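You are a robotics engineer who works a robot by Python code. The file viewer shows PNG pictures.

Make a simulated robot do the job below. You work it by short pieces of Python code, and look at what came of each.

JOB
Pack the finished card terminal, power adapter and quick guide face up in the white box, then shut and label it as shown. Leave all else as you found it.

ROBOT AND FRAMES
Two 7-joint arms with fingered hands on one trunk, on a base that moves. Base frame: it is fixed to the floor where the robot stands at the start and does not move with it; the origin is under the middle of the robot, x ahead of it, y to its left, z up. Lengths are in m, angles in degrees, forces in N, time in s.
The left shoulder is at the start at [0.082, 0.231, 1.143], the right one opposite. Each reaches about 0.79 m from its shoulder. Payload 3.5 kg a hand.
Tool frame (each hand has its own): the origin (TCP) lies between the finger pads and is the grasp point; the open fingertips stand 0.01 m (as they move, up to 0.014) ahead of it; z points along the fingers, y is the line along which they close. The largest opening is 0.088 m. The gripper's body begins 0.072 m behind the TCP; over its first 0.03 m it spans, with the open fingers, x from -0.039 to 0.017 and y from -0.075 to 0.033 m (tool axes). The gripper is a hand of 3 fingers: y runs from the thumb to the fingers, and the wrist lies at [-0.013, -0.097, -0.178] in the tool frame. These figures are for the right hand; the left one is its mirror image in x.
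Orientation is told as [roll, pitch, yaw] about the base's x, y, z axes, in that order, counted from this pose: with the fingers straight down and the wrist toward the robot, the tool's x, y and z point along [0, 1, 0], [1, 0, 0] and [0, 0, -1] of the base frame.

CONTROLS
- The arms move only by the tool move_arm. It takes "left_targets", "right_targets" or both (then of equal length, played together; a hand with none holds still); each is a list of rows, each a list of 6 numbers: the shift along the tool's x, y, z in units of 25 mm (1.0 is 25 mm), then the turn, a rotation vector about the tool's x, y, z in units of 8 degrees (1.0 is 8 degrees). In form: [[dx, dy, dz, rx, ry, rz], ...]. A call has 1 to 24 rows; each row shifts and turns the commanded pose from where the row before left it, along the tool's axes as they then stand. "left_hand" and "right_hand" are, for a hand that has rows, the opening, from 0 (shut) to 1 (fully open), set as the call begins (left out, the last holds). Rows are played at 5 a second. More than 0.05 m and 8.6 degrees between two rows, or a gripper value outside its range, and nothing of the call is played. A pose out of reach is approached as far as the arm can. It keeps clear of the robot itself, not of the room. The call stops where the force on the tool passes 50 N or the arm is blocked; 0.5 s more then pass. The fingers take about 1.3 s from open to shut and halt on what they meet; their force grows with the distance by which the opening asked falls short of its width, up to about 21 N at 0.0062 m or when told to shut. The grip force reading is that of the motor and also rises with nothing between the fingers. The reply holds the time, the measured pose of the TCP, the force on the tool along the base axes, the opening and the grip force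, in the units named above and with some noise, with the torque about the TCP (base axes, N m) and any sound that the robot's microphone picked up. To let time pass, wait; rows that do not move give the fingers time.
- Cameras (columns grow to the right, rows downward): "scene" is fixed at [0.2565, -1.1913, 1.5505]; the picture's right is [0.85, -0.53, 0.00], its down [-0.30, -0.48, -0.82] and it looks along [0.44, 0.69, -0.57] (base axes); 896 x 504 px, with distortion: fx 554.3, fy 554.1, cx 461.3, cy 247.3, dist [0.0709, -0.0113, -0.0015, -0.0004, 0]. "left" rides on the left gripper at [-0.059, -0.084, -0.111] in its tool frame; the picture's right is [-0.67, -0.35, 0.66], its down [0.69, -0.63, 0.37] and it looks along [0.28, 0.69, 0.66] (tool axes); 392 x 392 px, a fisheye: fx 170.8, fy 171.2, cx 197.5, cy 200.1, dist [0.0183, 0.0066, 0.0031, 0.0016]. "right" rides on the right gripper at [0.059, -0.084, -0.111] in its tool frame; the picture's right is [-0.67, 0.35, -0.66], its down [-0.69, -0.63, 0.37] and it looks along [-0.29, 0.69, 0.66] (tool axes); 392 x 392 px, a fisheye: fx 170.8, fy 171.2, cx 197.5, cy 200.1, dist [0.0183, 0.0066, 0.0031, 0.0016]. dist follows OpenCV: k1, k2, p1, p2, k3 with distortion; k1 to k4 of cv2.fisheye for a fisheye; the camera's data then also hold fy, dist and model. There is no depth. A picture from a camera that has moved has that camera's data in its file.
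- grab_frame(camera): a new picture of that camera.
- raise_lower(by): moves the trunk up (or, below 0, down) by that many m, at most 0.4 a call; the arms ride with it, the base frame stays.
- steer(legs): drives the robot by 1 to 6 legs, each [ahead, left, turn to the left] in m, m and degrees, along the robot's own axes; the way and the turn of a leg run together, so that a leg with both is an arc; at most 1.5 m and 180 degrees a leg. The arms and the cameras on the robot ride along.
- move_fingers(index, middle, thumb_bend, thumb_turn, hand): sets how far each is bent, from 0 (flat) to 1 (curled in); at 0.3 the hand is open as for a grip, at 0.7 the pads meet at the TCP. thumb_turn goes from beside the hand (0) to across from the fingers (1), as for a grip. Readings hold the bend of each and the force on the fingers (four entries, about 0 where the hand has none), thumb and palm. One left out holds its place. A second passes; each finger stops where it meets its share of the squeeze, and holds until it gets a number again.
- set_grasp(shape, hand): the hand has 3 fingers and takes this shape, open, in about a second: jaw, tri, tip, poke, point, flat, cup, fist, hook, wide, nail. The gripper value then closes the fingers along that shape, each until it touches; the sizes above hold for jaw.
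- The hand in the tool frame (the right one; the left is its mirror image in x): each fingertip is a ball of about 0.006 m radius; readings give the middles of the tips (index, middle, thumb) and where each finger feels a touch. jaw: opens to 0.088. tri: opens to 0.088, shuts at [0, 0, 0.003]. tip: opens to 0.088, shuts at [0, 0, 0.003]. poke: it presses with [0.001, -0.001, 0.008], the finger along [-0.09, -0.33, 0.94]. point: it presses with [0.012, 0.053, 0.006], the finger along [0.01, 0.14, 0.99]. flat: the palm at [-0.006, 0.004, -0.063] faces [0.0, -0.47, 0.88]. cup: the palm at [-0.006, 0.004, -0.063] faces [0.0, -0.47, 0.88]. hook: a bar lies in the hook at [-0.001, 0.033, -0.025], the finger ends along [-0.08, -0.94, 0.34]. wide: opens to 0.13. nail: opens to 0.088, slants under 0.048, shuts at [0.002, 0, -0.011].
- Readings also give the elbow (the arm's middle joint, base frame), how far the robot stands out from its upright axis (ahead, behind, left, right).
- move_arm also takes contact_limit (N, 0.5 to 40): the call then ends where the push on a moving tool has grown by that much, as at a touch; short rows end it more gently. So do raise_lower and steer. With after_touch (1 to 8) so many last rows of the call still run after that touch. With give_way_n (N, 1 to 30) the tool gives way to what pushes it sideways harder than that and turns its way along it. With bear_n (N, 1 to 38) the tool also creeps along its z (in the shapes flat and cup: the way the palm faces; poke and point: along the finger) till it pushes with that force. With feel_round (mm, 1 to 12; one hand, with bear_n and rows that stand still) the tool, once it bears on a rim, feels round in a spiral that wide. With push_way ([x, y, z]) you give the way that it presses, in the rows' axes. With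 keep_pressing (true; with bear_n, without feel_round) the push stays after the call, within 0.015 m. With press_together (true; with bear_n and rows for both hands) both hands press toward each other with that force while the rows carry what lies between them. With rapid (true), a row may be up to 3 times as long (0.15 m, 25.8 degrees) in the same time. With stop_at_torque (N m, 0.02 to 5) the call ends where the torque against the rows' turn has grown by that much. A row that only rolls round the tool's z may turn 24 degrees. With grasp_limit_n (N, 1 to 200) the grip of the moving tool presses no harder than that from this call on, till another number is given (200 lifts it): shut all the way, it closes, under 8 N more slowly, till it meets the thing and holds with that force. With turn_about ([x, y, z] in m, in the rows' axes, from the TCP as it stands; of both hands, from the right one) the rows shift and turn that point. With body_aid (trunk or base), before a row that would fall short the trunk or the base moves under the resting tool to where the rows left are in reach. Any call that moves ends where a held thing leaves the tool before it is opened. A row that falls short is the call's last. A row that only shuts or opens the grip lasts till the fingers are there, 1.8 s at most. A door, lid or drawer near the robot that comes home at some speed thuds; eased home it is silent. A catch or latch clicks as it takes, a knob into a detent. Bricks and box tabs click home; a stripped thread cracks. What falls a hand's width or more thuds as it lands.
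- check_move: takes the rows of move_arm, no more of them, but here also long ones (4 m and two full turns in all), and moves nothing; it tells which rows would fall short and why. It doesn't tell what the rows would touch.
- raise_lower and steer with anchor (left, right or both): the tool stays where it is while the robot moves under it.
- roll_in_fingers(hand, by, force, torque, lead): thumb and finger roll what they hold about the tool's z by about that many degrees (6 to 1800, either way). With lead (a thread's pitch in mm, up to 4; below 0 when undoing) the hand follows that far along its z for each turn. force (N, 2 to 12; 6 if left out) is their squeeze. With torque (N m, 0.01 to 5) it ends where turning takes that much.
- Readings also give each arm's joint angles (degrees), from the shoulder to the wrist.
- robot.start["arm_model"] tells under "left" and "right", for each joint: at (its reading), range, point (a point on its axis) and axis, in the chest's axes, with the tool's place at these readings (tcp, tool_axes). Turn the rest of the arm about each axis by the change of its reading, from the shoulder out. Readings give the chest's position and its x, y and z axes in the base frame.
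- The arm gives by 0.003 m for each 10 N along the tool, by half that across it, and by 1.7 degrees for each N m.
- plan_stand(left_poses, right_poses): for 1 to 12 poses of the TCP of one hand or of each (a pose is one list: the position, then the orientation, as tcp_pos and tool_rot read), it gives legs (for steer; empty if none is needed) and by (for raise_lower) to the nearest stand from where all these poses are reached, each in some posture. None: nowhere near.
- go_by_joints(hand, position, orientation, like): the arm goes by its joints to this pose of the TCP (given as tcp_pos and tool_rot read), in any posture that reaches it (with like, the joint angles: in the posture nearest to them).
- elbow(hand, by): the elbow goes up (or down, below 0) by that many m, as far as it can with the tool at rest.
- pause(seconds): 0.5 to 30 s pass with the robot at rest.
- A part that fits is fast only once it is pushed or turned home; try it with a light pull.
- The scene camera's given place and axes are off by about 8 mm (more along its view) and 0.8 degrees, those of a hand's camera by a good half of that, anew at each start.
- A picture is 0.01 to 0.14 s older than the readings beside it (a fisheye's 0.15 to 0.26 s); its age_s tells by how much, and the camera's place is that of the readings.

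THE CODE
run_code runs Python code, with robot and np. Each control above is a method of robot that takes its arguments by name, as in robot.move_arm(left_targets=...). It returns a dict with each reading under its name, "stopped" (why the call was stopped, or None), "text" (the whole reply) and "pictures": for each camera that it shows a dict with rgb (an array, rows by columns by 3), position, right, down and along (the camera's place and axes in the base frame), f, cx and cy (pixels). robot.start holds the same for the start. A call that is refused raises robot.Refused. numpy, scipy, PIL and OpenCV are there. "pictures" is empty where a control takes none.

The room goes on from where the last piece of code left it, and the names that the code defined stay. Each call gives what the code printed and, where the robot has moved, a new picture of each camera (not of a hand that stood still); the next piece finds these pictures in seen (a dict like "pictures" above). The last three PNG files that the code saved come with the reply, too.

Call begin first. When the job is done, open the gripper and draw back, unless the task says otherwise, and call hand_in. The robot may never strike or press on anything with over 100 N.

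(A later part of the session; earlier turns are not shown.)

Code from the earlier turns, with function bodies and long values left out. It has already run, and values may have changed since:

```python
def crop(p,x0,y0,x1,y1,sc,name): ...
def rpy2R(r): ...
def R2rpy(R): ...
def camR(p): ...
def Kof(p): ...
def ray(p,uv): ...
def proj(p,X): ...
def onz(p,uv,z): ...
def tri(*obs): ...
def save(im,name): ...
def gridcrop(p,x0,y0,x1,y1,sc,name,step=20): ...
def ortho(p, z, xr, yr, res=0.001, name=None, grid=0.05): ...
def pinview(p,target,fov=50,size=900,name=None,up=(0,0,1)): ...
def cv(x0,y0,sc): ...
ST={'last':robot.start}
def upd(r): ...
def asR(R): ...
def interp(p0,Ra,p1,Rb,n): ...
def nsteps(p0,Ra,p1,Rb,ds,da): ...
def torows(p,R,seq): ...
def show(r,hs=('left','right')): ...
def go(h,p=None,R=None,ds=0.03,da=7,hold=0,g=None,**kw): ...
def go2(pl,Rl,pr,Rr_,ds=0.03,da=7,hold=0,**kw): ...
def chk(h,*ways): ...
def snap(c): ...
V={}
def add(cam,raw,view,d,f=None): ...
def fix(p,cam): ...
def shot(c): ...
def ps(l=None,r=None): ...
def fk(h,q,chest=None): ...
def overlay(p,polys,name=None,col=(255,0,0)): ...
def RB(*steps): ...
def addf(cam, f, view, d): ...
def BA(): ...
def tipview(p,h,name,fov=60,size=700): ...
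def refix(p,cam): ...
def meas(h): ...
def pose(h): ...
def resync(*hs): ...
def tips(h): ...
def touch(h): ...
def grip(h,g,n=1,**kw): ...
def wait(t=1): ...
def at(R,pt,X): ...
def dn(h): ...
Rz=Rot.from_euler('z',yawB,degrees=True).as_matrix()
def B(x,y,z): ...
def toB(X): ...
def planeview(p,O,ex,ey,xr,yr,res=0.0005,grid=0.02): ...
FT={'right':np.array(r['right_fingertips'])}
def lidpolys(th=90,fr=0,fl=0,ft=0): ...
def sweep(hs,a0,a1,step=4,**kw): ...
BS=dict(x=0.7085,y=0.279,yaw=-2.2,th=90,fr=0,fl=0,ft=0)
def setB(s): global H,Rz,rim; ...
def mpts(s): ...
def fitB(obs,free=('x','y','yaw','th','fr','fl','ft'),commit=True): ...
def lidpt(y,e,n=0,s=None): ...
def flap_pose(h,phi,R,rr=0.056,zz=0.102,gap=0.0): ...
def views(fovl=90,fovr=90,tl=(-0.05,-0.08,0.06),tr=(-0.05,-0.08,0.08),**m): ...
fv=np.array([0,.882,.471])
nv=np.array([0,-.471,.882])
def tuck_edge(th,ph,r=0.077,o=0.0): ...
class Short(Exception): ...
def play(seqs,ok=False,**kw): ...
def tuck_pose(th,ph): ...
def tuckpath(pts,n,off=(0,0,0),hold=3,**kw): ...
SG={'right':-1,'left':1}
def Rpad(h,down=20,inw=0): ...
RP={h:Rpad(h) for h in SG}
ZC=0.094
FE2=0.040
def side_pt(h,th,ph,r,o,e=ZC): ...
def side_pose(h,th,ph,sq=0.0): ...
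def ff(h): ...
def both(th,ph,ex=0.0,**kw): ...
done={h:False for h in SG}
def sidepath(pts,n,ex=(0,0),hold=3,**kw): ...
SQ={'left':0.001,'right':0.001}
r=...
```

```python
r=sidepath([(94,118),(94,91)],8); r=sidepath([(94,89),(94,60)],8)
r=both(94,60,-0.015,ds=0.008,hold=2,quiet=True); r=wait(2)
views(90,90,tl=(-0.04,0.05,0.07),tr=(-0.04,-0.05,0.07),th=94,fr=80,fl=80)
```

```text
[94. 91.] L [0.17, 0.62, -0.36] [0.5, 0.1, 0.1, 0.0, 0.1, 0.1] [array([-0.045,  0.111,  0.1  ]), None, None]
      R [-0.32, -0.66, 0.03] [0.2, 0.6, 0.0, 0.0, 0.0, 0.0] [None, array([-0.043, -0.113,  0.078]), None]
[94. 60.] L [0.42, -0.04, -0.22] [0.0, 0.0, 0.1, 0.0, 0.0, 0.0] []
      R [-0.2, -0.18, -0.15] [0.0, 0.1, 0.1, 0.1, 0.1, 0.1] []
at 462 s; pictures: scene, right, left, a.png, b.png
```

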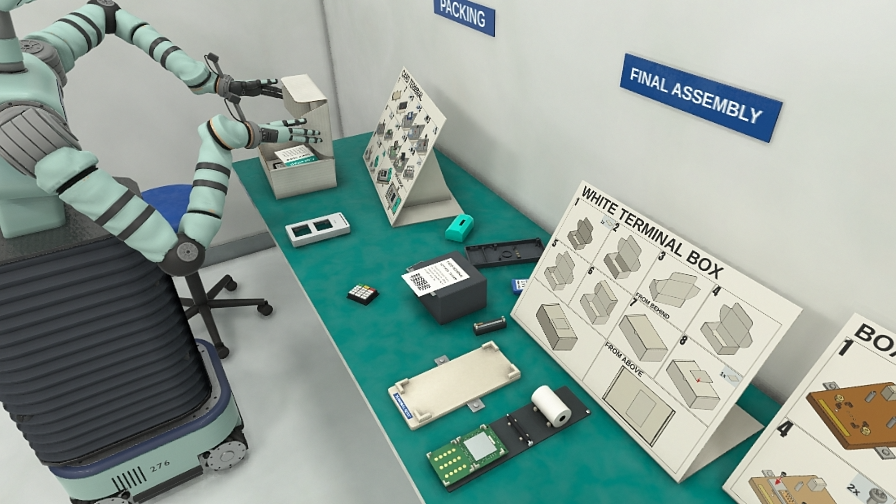

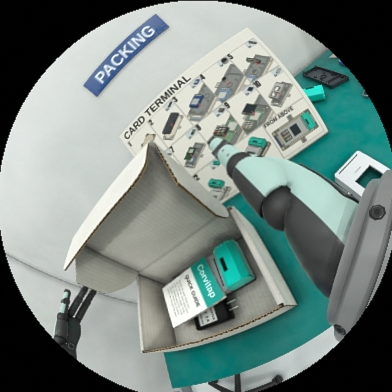

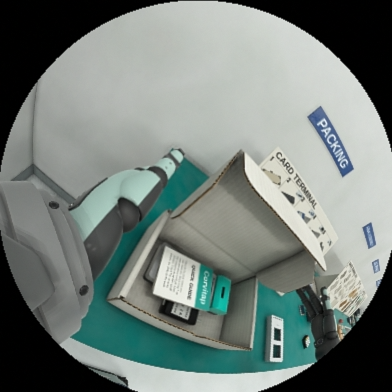

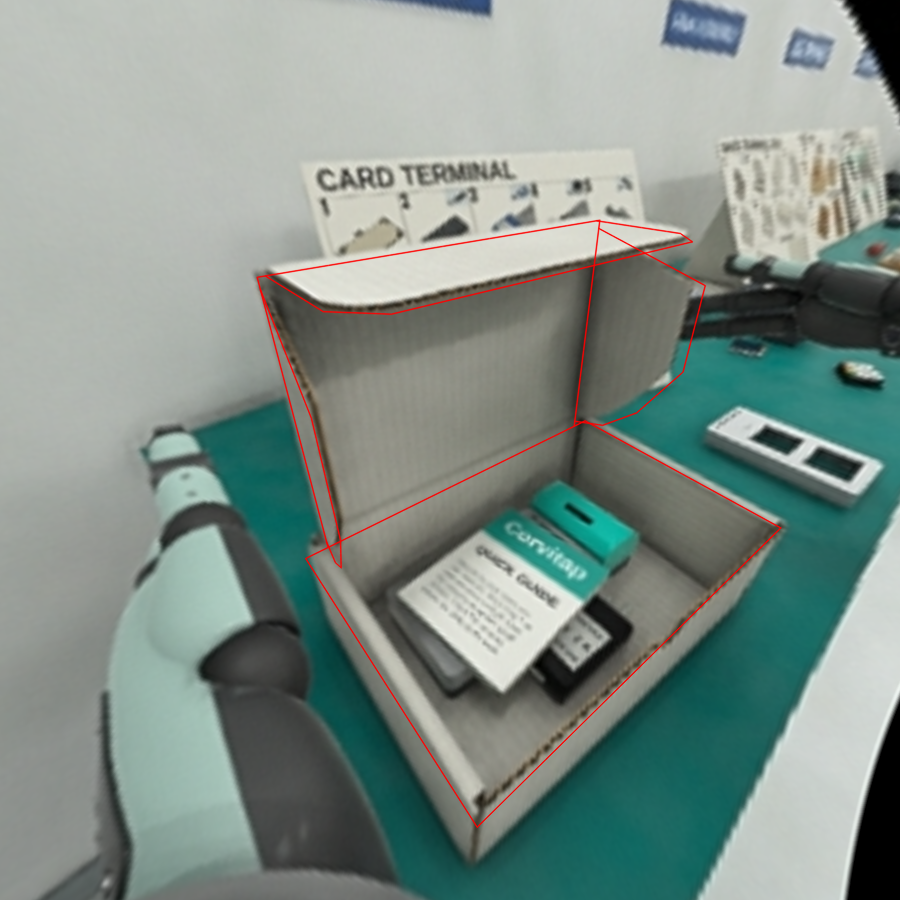

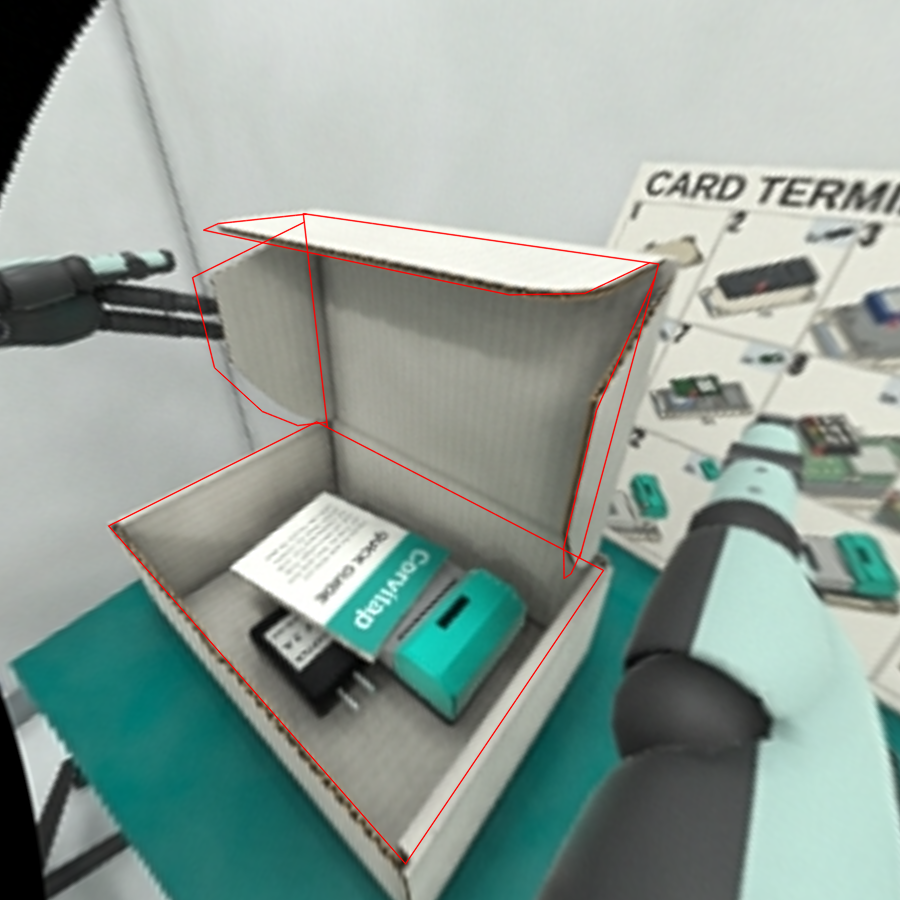

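```python
BS.update(fr=82,fl=82)
fitB([(V['Lp'],dict(FTR=(787,523),FTL=(473,812),FBL=(473,865),BTR=(583,420),cL=(257,272),fR=(691,281),fL=(315,393),tL=(335,303))),(V['Rp'],dict(FTR=(405,865),FTL=(109,523),BTL=(326,419),BTR=(611,560),cR=(668,261),fL=(215,272),fR=(595,399),tR=(590,291)))])
r=go2(side_pose('left',94,60,-0.05)-0.09*Rz[:,0],RP['left'],side_pose('right',94,60,-0.05)-0.09*Rz[:,0],RP['right'],quiet=True)
Rc=Rz@RB(('y',-28.1),('z',40),('y',20))
YC=-0.02
cpt=np.array([-0.009,0,0])+0.036*fv-0.052*nv
def lid_pose(th,press=0.0):
    sB=dict(BS,th=th); n=Rc@nv
    pa=lidpt(YC,0.1615,-0.0015,sB)-Rc@cpt
    tip=FT['right'][1]; nl=lidpt(0,0,1,sB)-lidpt(0,0,0,sB)
    dep=(pa+Rc@tip-lidpt(0,0,-0.0015-0.0045,sB))@nl
    if dep>0: pa=pa-dep*nl
    return pa+press*n
print(R2rpy(Rc),[lid_pose(t).round(3) for t in(95,60,30,0)])
chk('right',([0.56,0.14,1.10],Rc),(lid_pose(95,-0.02),Rc),*[(lid_pose(t),Rc) for t in(95,60,30,0)])
Rk=Rz@RB(('y',-15),('z',-40))
def tuckL(th,ph,r=0.042,y=0.045,gap=0.0):
    return tuck_edge(th,ph,r,0.0015+0.0075+gap)+y*Rz[:,1]-Rk@FT['left'][1]
chk('left',(tuckL(36,93,gap=0.06)+[0,0.05,0.03],Rk),(tuckL(36,93,gap=0.01),Rk),(tuckL(36,113),Rk),(tuckL(22,108),Rk))
```

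```text
{'x': 0.7197, 'y': 0.2846, 'yaw': -7.0, 'th': 96.7, 'fr': 84.3, 'fl': 83.6, 'ft': 94.4} res mm [4.8 0.7 3.3 2.4 0.6 1.6 0.5 2.9 1.9 3.7 3.4 6.1 1.9 1.6 3.  5.7]
[ 12.999  -12.2095  28.4435] [array([0.682, 0.253, 1.005]), array([0.588, 0.264, 0.985]), array([0.528, 0.272, 0.927]), array([0.506, 0.274, 0.856])]
every row is in reach
right fingertips at the last pose, as now bent (base frame): [[0.569, 0.314, 0.896], [0.586, 0.303, 0.888], [0.527, 0.313, 0.912]]
left hand would fall short: row 1, 2 (row 1: joint 3, 5 at its end (1 is at the shoulder); short by 0.027 m and 28.0 degrees; another posture of the arm reaches the last pose; with body_aid the robot looks for a place from which the rows are in reach)
left fingertips at the last pose, as now bent (base frame): [[0.545, 0.343, 0.9], [0.566, 0.349, 0.9], [0.503, 0.353, 0.911]]
at 463 s; pictures: scene, right, left
```

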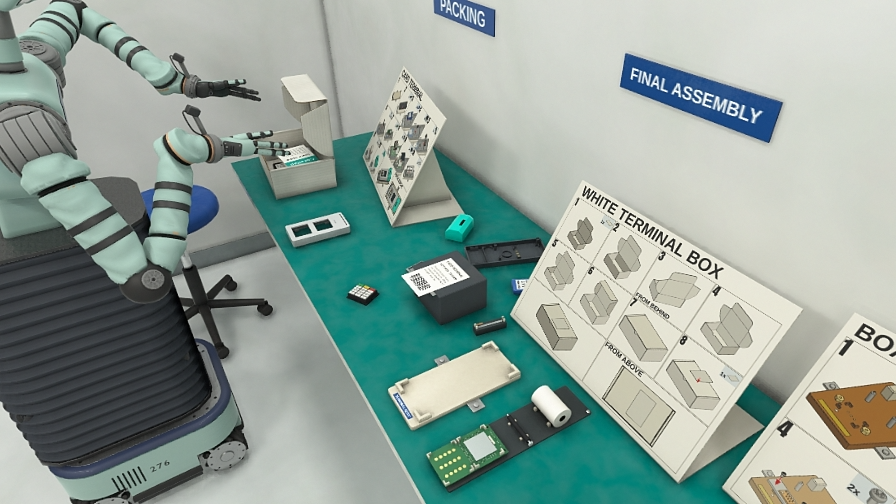

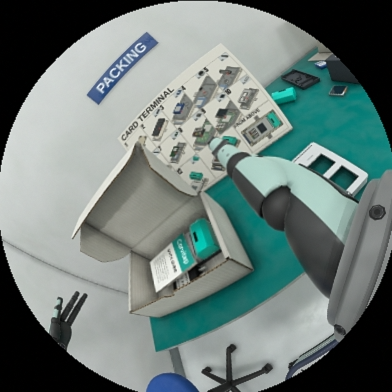

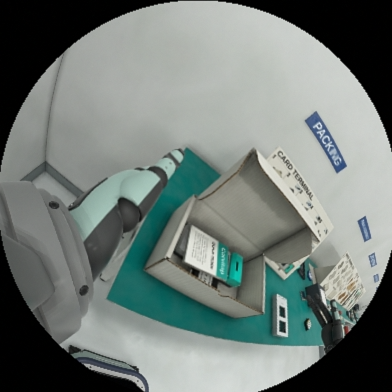

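```python
print(ST['last']['left_joint angles'],ST['last']['right_joint angles'])
for dn_,inw in((10,25),(10,40),(0,30),(20,30)):
    Rk=Rpad('left',dn_,inw); print(dn_,inw,R2rpy(Rk))
    chk('left',(tuckL(36,93,gap=0.04,y=0.14)+[0,0.0,0.03],Rk),(tuckL(36,93,gap=0.01,y=0.05),Rk),(tuckL(36,113,y=0.05),Rk),(tuckL(22,108,y=0.05),Rk))
```

```text
[89.9, 93.7, -104.8, 132.0, 140.4, 30.6, 34.3] [19.2, 27.5, -17.9, 143.7, 32.1, -83.0, 147.6]
10 25 [-85.2519   8.811   -3.5482]
every row is in reach
left fingertips at the last pose, as now bent (base frame): [[0.561, 0.356, 0.92], [0.567, 0.354, 0.9], [0.534, 0.375, 0.95]]
10 40 [-85.2519   8.811  -18.5482]
every row is in reach
left fingertips at the last pose, as now bent (base frame): [[0.561, 0.357, 0.92], [0.567, 0.354, 0.9], [0.541, 0.383, 0.95]]
0 30 [-90.       0.      -8.9142]
every row is in reach
left fingertips at the last pose, as now bent (base frame): [[0.558, 0.358, 0.919], [0.567, 0.354, 0.9], [0.53, 0.383, 0.943]]
20 30 [-80.2712  17.5596  -7.4081]
every row is in reach
left fingertips at the last pose, as now bent (base frame): [[0.564, 0.354, 0.921], [0.567, 0.354, 0.9], [0.544, 0.372, 0.956]]
at 463 s; pictures: scene
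```

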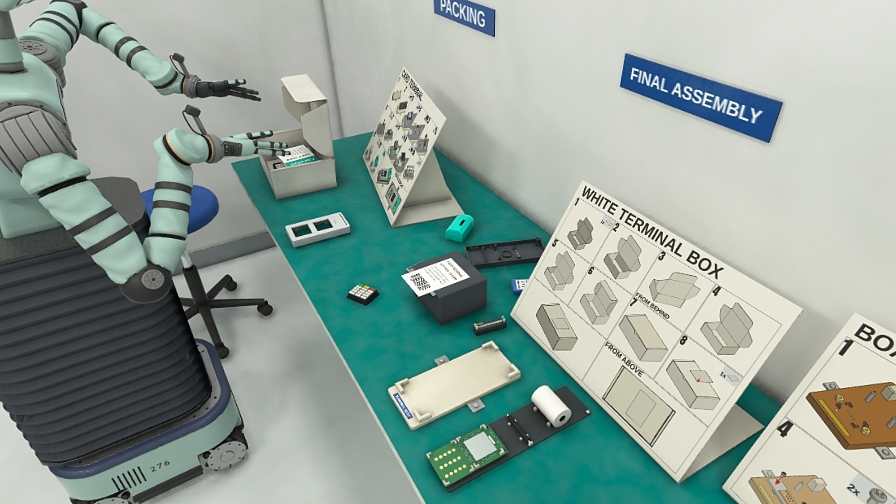

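```python
Rk=Rpad('left',10,25)
r=go('left',B(-0.215,0.19,0.06)-Rk@FT['left'][1],Rk,quiet=True)
r=go('right',pose('right')[0]+[0.01,-0.01,0.09],None,quiet=True)
r=go('right',[0.56,0.13,1.07],Rc,quiet=True)
r=go('right',lid_pose(96.5,-0.025),Rc,ds=0.02,hold=1,quiet=True)
r=go('right',lid_pose(96.5,-0.008),Rc,ds=0.006,hold=1,quiet=True)
r=go('right',lid_pose(96.5,0.008),Rc,ds=0.0012,contact_limit=3); print([None if t is None else toB(t).round(3) for t in touch('right')],(meas('right')[0]-lid_pose(96.5))@(Rc@nv))
views(80,90,tl=(-0.06,0.0,0.07),tr=(-0.04,0.0,0.07))
```

```text
right pos [0.5184, 0.1568, 1.0082] rot [80.6, 17.6, -35.8] F [0.1, 1.1, 0.2] gap 0.0 gf 0.0 ff [0.0, 0.0, 0.0, 0.0, 0.0, 0.1] J [17.1, 2.6, -6.1, 144.0, 38.4, -93.0, 124.4]
  > right hand out of reach, approached as far as the arm can: row 1 (row 1: the arm would meet the robot's body; short by 0.009 m and 0.0 degrees)
  > right joints allow a turn about the tool's z of: [20.0, -320.0]
Traceback (most recent call last):
  File "code77", line 4, in <module>
    r=go('right',pose('right')[0]+[0.01,-0.01,0.09],None,quiet=True)
  File "code6", line 43, in go
    return play({h:sq},**kw)
  File "code63", line 6, in play
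    if r['bad'] and not ok and not (r['stopped'] and 'contact_limit' in kw): raise Short(r['stopped'] or 'out of reach')
                                                                             ^^^^^^^^^^^^^^^^^^^^^^^^^^^^^^^^^^^^^^^^^^^
Short: out of reach
at 466 s; pictures: scene, right, left
```

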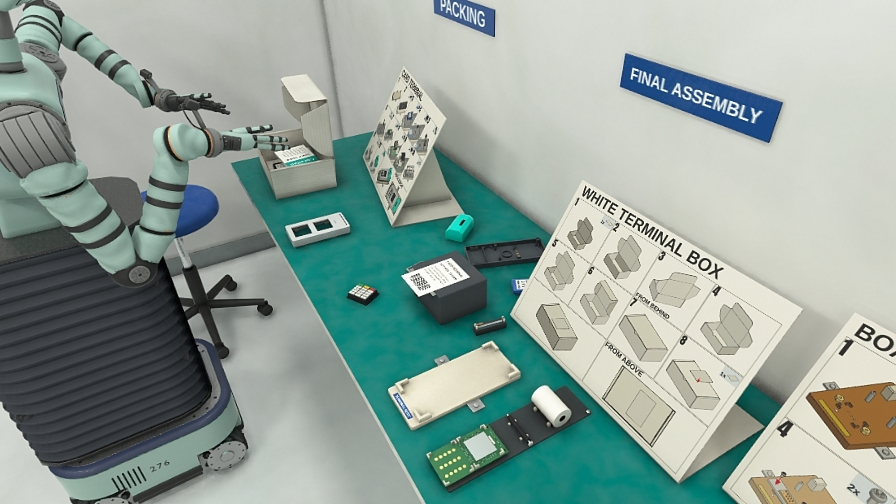

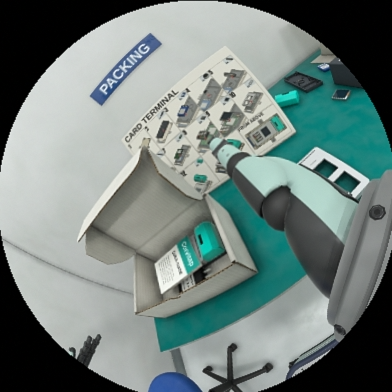

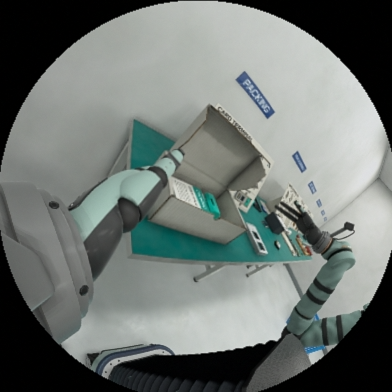

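```python
c=chk('right',([0.57,0.04,1.00],pose('right')[1]),([0.58,0.02,1.06],Rc),([0.60,0.14,1.07],Rc),(lid_pose(96.5,-0.025),Rc),*[(lid_pose(t),Rc) for t in(95,60,30,0)])
if 'every row' in c['text']:
    r=go('right',[0.57,0.04,1.00],None,quiet=True)
    r=go('right',[0.58,0.02,1.06],Rc,quiet=True)
    r=go('right',[0.60,0.14,1.07],Rc,quiet=True)
    r=go('right',lid_pose(96.5,-0.025),Rc,ds=0.02,hold=1,quiet=True)
    r=go('right',lid_pose(96.5,-0.008),Rc,ds=0.006,hold=1,quiet=True)
    r=go('right',lid_pose(96.5,0.008),Rc,ds=0.0012,contact_limit=3); print([None if t is None else toB(t).round(3) for t in touch('right')],(meas('right')[0]-lid_pose(96.5))@(Rc@nv))
    views(80,90,tl=(-0.06,0.0,0.07),tr=(-0.04,0.0,0.07))
```

```text
every row is in reach
right fingertips at the last pose, as now bent (base frame): [[0.57, 0.313, 0.894], [0.587, 0.303, 0.887], [0.528, 0.313, 0.91]]
right pos [0.6837, 0.2534, 0.9978] rot [13.2, -12.1, 28.4] F [-0.8, 0.1, 3.1] gap 0.0808 gf 0.0 ff [2.1, 0.1, 0.0, 0.0, 0.1, 0.1] J [70.0, 27.0, -28.1, 84.9, 74.7, -83.6, 47.3]
  > right joints allow a turn about the tool's z of: [100.0, -80.0]
[array([ 0.012, -0.   ,  0.163]), None, None] 0.007503494888973974
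at 478 s; pictures: scene, right, a.png, b.png
```

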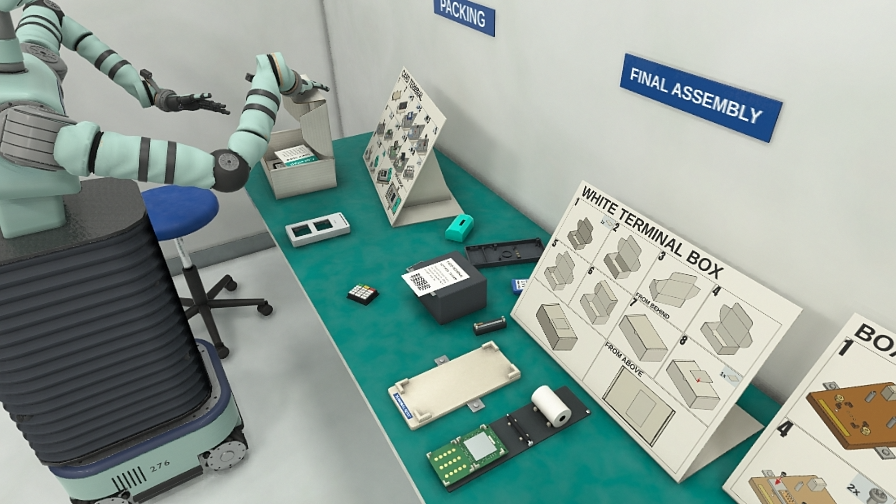

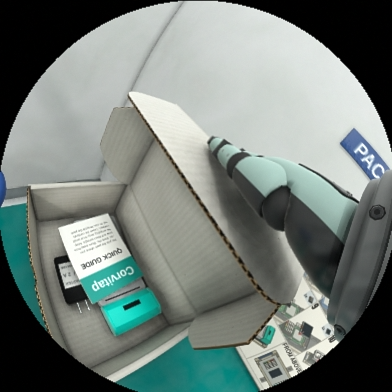

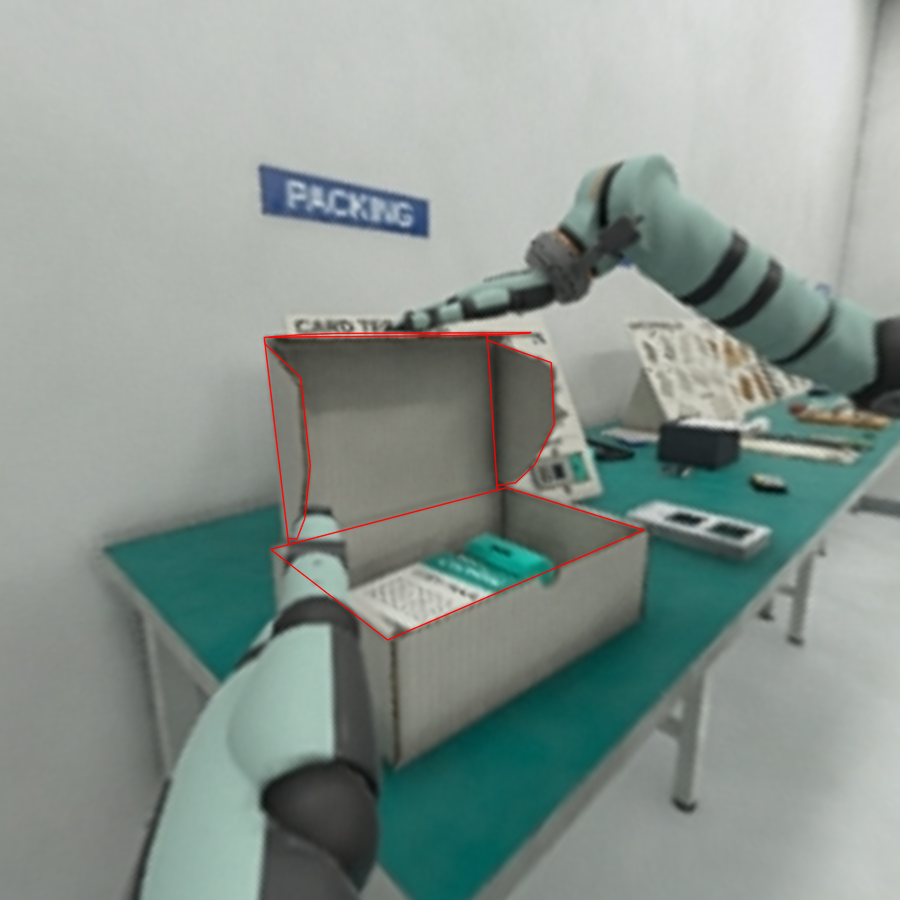

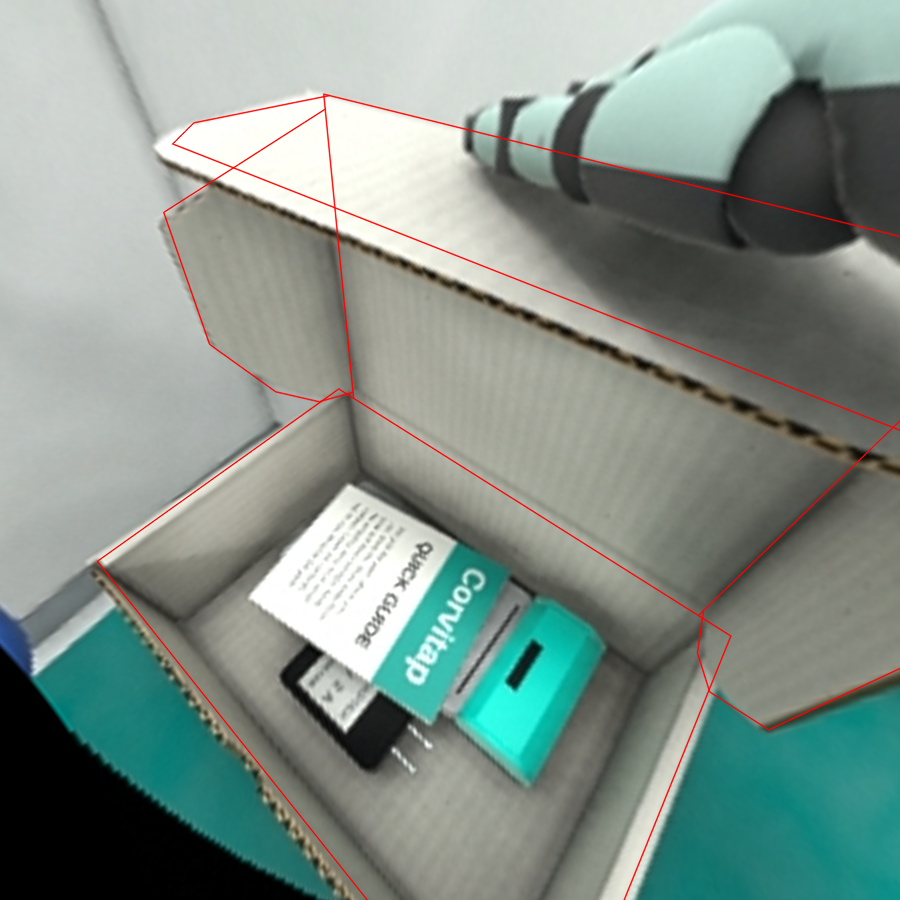

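```python
def tb(h): return [None if t is None else toB(t).round(3) for t in touch(h)]
def lidpath(a,b,pa,pb,step=2.0,hold=3,**kw):
    n=max(1,int(abs(a-b)/step)); sq=[(lid_pose(a+(b-a)*i/n,pa+(pb-pa)*i/n),Rc) for i in range(1,n+1)]
    r=play({'right':sq+[sq[-1]]*hold},quiet=True,**kw); print(b,r.get('right_mean force'),r['right_finger forces'],tb('right'),toB(lidpt(0,.1615,-.0015,dict(BS,th=b))).round(3), [l for l in r['text'].split('\n') if 'sound' in l or 'heard' in l or 'click' in l]); return r
r=lidpath(96.5,82,0.009,0.008,contact_limit=8)
if not r['bad']: r=lidpath(82,66,0.008,0.006,contact_limit=8)
views(70,90,tl=(-0.06,0.0,0.05),tr=(-0.06,-0.02,0.03),th=65)
```

```text
82 [0.71, 0.28, 2.45] [2.5, 0.0, 0.1, 0.1, 0.0, 0.0] [array([-0.033, -0.002,  0.159]), None, None] [-0.021 -0.     0.16 ] []
66 [1.6, -0.23, 3.69] [4.2, 0.1, 0.0, 0.0, 0.1, 0.0] [array([-0.063,  0.007,  0.148]), None, None] [-0.064 -0.     0.148] []
at 484 s; pictures: scene, right, a.png, b.png
```

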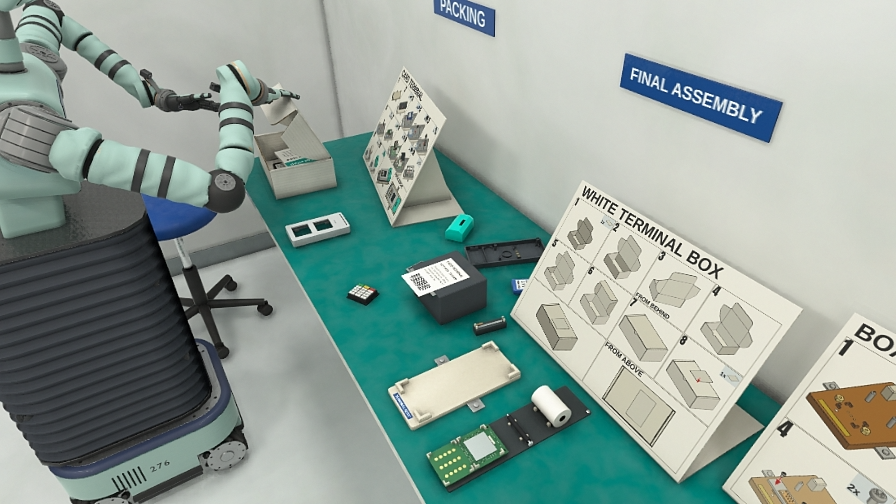

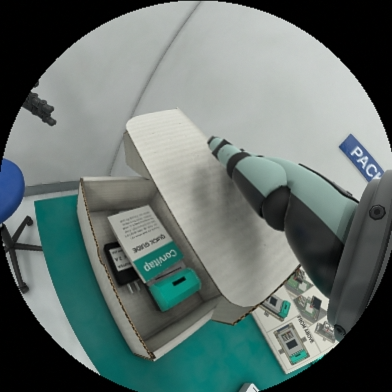

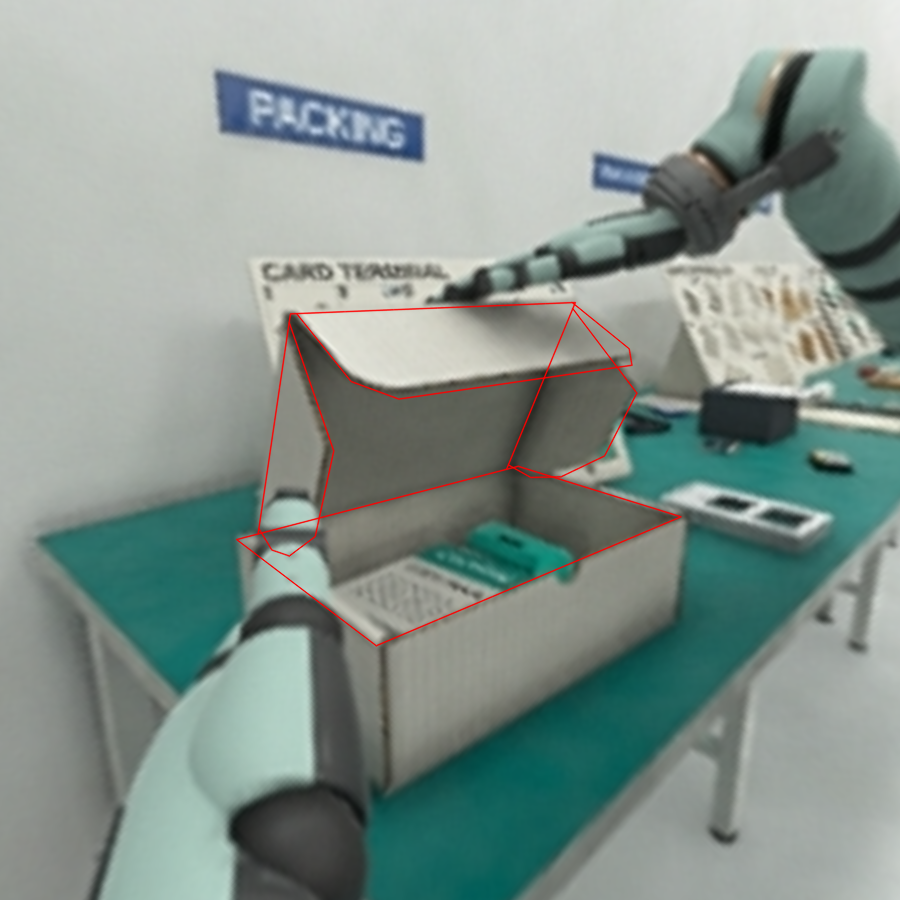

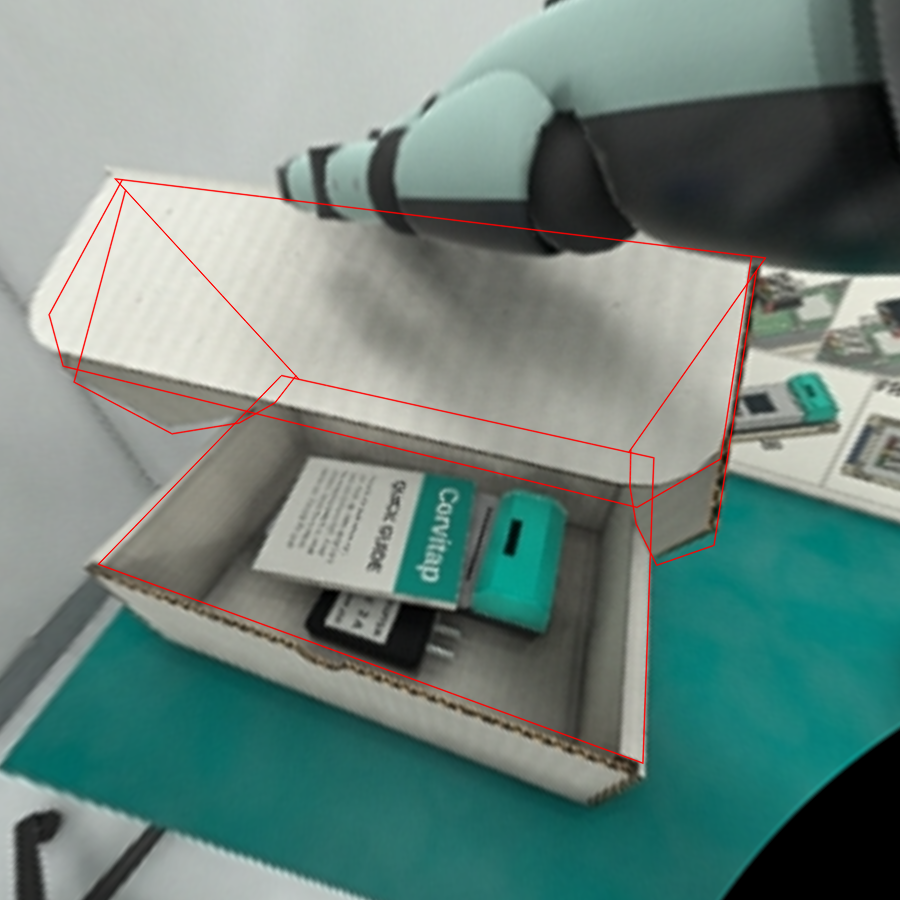

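```python
r=go('left',B(-0.16,0.26,0.05)-Rk@FT['left'][1],Rk,hold=2,quiet=True)
p=shot('left'); a=pinview(p,B(-0.05,0.115,0.02),36,700)['rgb']; b=pinview(p,B(-0.05,-0.115,0.02),24,700)['rgb']; save(np.hstack([a,b]),'a.png')
p=shot('right'); a=pinview(p,B(-0.05,0.115,0.02),30,700)['rgb']; b=pinview(p,B(-0.05,-0.115,0.02),36,700)['rgb']; save(np.hstack([a,b]),'b.png')
pinview(shot('scene'),B(-0.06,-0.115,0.03),10,800,'c.png')
```

```text
at 485 s; pictures: scene, right, left, a.png, b.png, c.png
```

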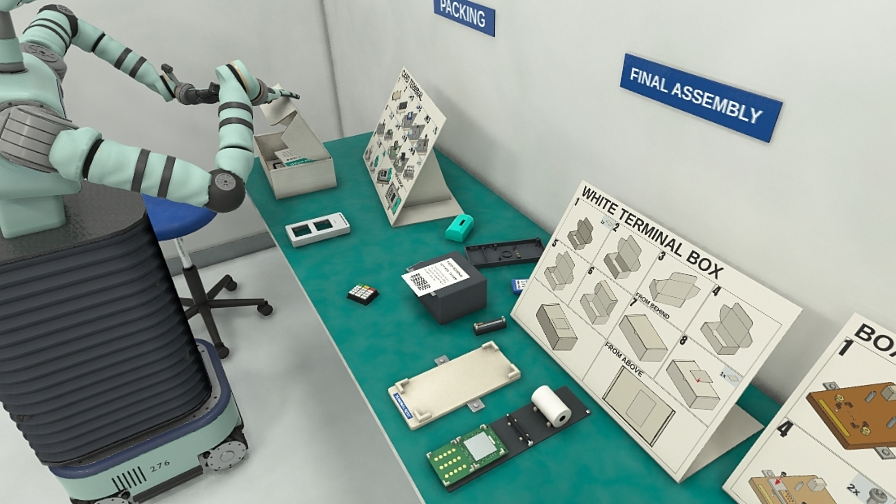

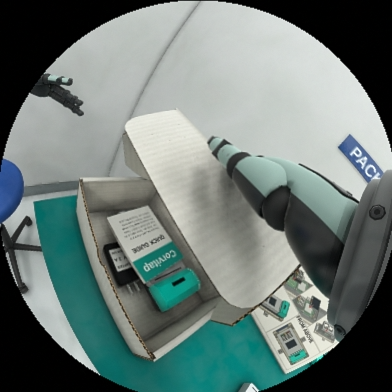

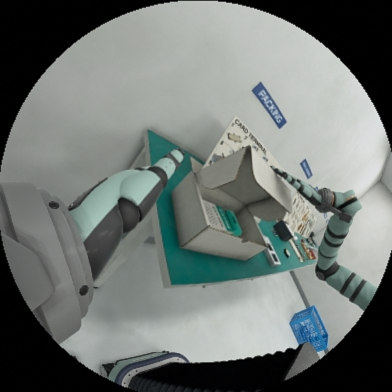

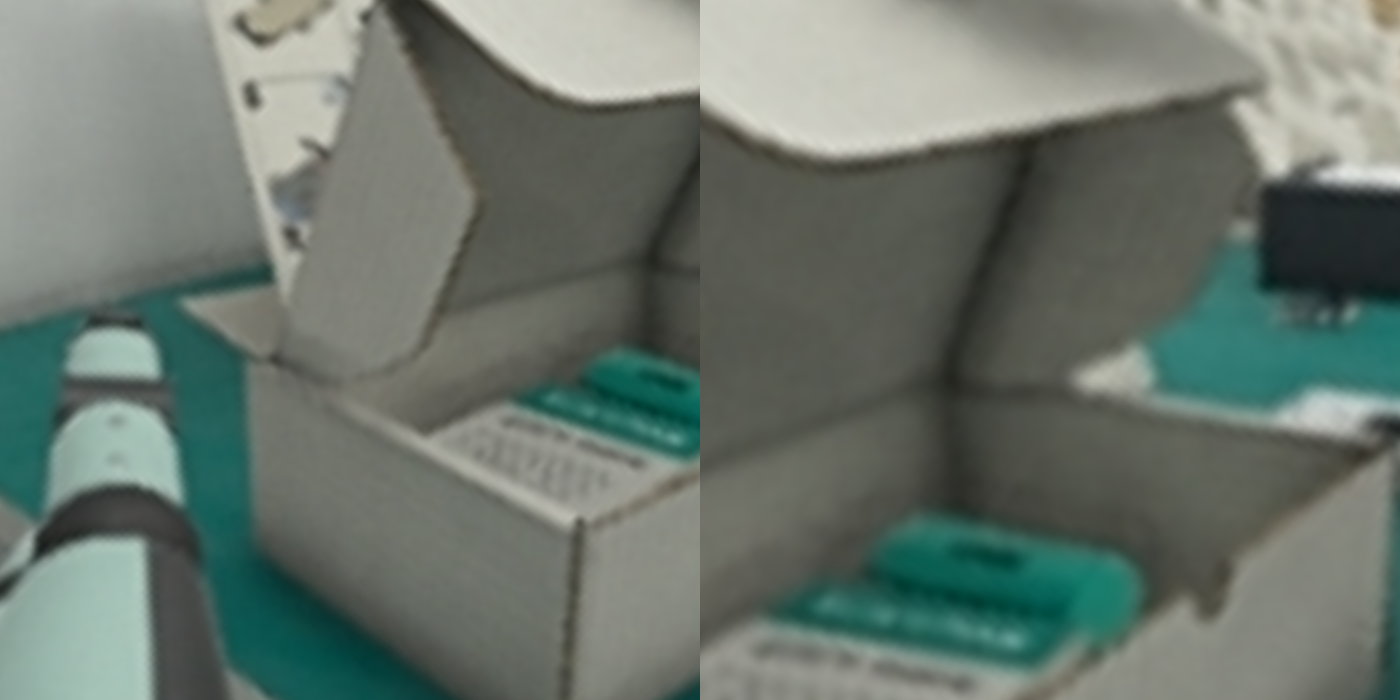

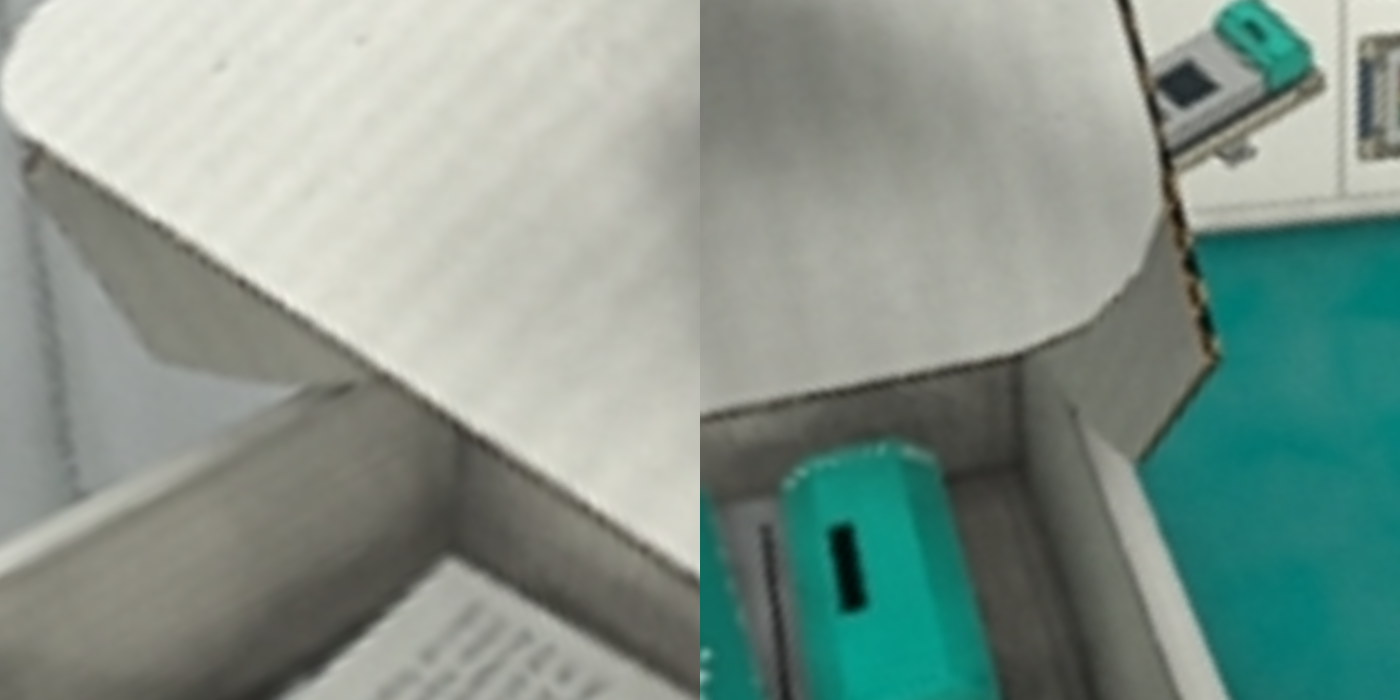

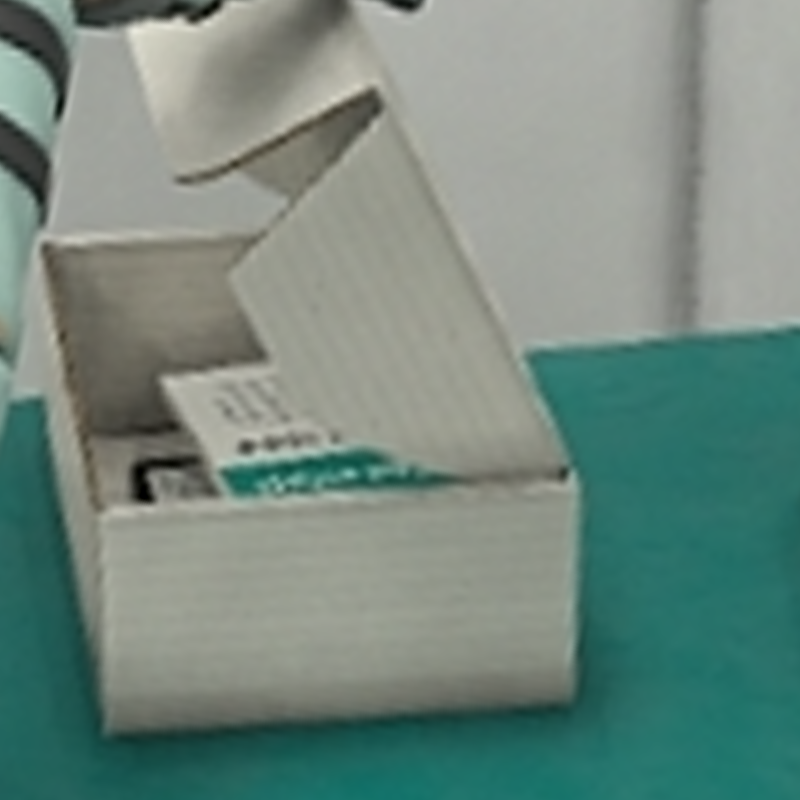

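```python
r=lidpath(66,88,0.006,0.006)
r=go('right',lid_pose(90,-0.03),Rc,ds=0.006,hold=1,quiet=True)
r=go('right',[0.62,0.12,1.07],Rc,quiet=True)
r=go('right',[0.62,0.03,1.05],Rc,quiet=True)
BS['th']=88
RP={h:Rpad(h) for h in SG}
pr=side_pose('right',88,60,-0.04)-0.02*Rz[:,0]; pl=side_pose('left',88,60,-0.04)-0.02*Rz[:,0]
c=chk('right',(pr+[0,-0.04,0.01],RP['right']),(pr,RP['right'])); 
r=go2(pl+[0,0.03,0],RP['left'],pr+[0,-0.04,0.01],RP['right'],quiet=True)
r=go2(pl,RP['left'],pr,RP['right'],ds=0.015,hold=2)
views(90,90,tl=(-0.04,0.05,0.07),tr=(-0.04,-0.05,0.07))
```

```text
88 [0.09, -0.17, 0.35] [0.0, 0.0, 0.1, 0.0, 0.0, 0.0] [] [-0.004  0.     0.161] []
every row is in reach
right fingertips at the last pose, as now bent (base frame): [[0.632, 0.097, 0.976], [0.635, 0.097, 0.955], [0.605, 0.099, 1.012]]
left pos [0.6142, 0.4397, 0.9885] rot [-80.5, 17.6, 22.5] F [0.5, -0.1, -0.3] gap 0.0 gf 0.0 ff [0.0, 0.0, 0.1, 0.0, 0.1, 0.0] J [91.9, 83.6, -104.2, 119.8, 141.1, 27.3, 39.5]
right pos [0.5782, 0.162, 0.9887] rot [80.3, 17.5, -36.6] F [0.1, -0.8, 0.1] gap 0.0 gf 0.0 ff [0.0, 0.0, 0.0, 0.1, 0.0, 0.1] J [23.7, 13.9, -10.2, 131.3, 33.7, -80.6, 131.1]
  > left joints allow a turn about the tool's z of: [360.0, -100.0]
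  > right joints allow a turn about the tool's z of: [40.0, -330.0]
at 497 s; pictures: scene, right, left, a.png, b.png
```

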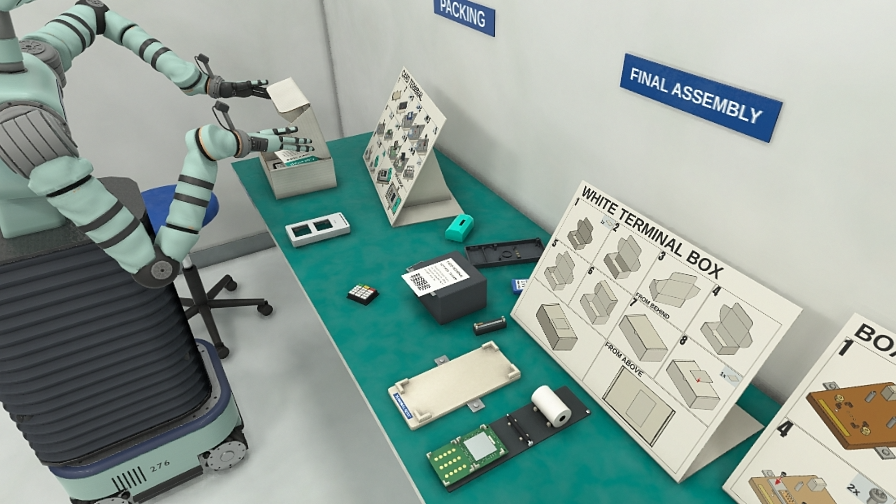

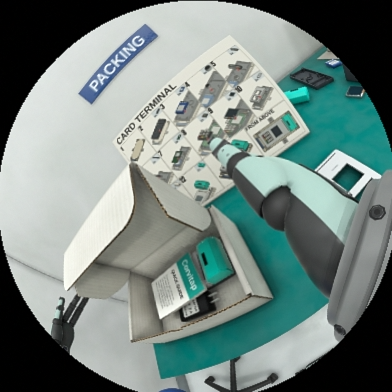

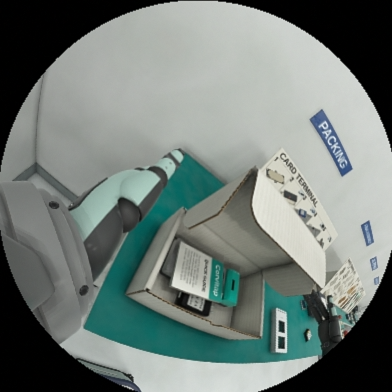

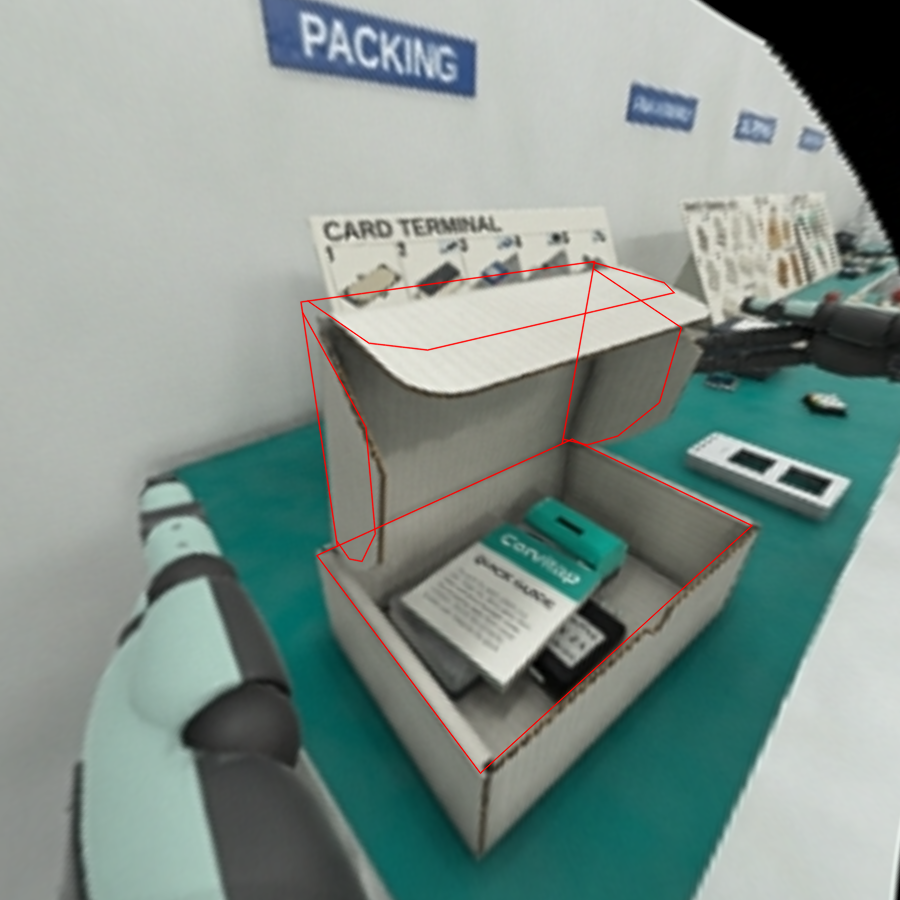

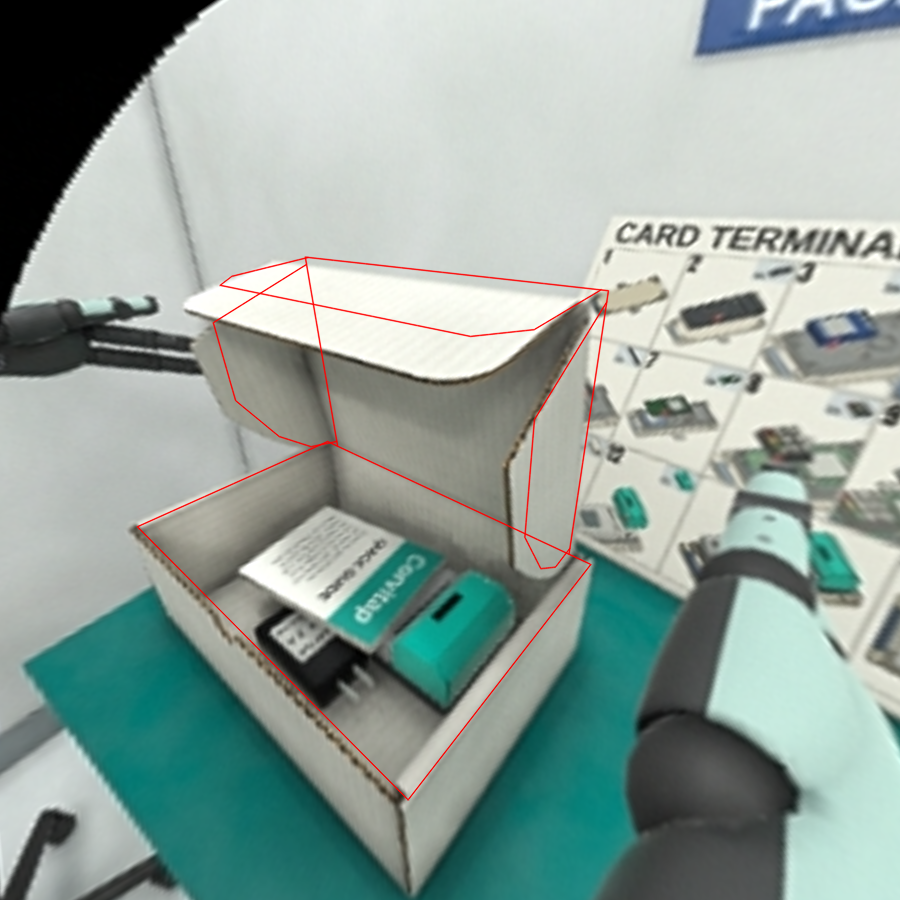

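```python
BS['th']=76
fitB([(V['Lp'],dict(FTR=(759,526),FTL=(481,768),FBL=(481,858),BTR=(570,438),cL=(319,320),fR=(702,338),fL=(380,472),tL=(421,387))),(V['Rp'],dict(FTR=(402,800),FBR=(411,898),FTL=(130,525),BTL=(327,441),BTR=(592,560),cR=(597,290),fL=(192,340),fR=(508,464),tR=(470,376)))])
TH=BS['th']; RP={h:Rpad(h,20-(94-TH)+3) for h in SG}
def side_pose(h,th,ph,sq=0.0):
    R=RP[h]; push=Rz[:,1]*(-SG[h])*sq; sB=dict(BS,th=th)
    pp=FE2*fv-0.053*nv
    if ph<=90: return side_pt(h,th,ph,0.075,0.0015)-R@pp+push
    o=lidpt(0,0,0,sB); nl=lidpt(0,0,1,sB)-o; el=lidpt(0,1,0,sB)-o
    tip=FT[h][1]; d=R@(tip-pp)
    return side_pt(h,th,ph,0.075+d@nl,0.0015+0.0045,ZC+d@el)-R@tip+push
FE2=0.046; ZC=0.092
SQ={'left':0.001,'right':0.001}
for h in SG: chk(h,*[(side_pose(h,TH,a),RP[h]) for a in(65,90,115,138)])
```

```text
{'x': 0.7183, 'y': 0.2846, 'yaw': -7.0, 'th': 81.2, 'fr': 84.1, 'fl': 80.6, 'ft': 94.3} res mm [3.1 2.5 1.8 3.  3.  6.1 2.  1.2 1.5 1.2 3.2 1.  3.6 5.3 0.7 1.7 1. ]
every row is in reach
right fingertips at the last pose, as now bent (base frame): [[0.652, 0.214, 0.97], [0.658, 0.213, 0.95], [0.618, 0.216, 1.001]]
every row is in reach
left fingertips at the last pose, as now bent (base frame): [[0.671, 0.367, 0.97], [0.677, 0.368, 0.95], [0.638, 0.374, 1.0]]
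at 497 s; pictures: scene
```

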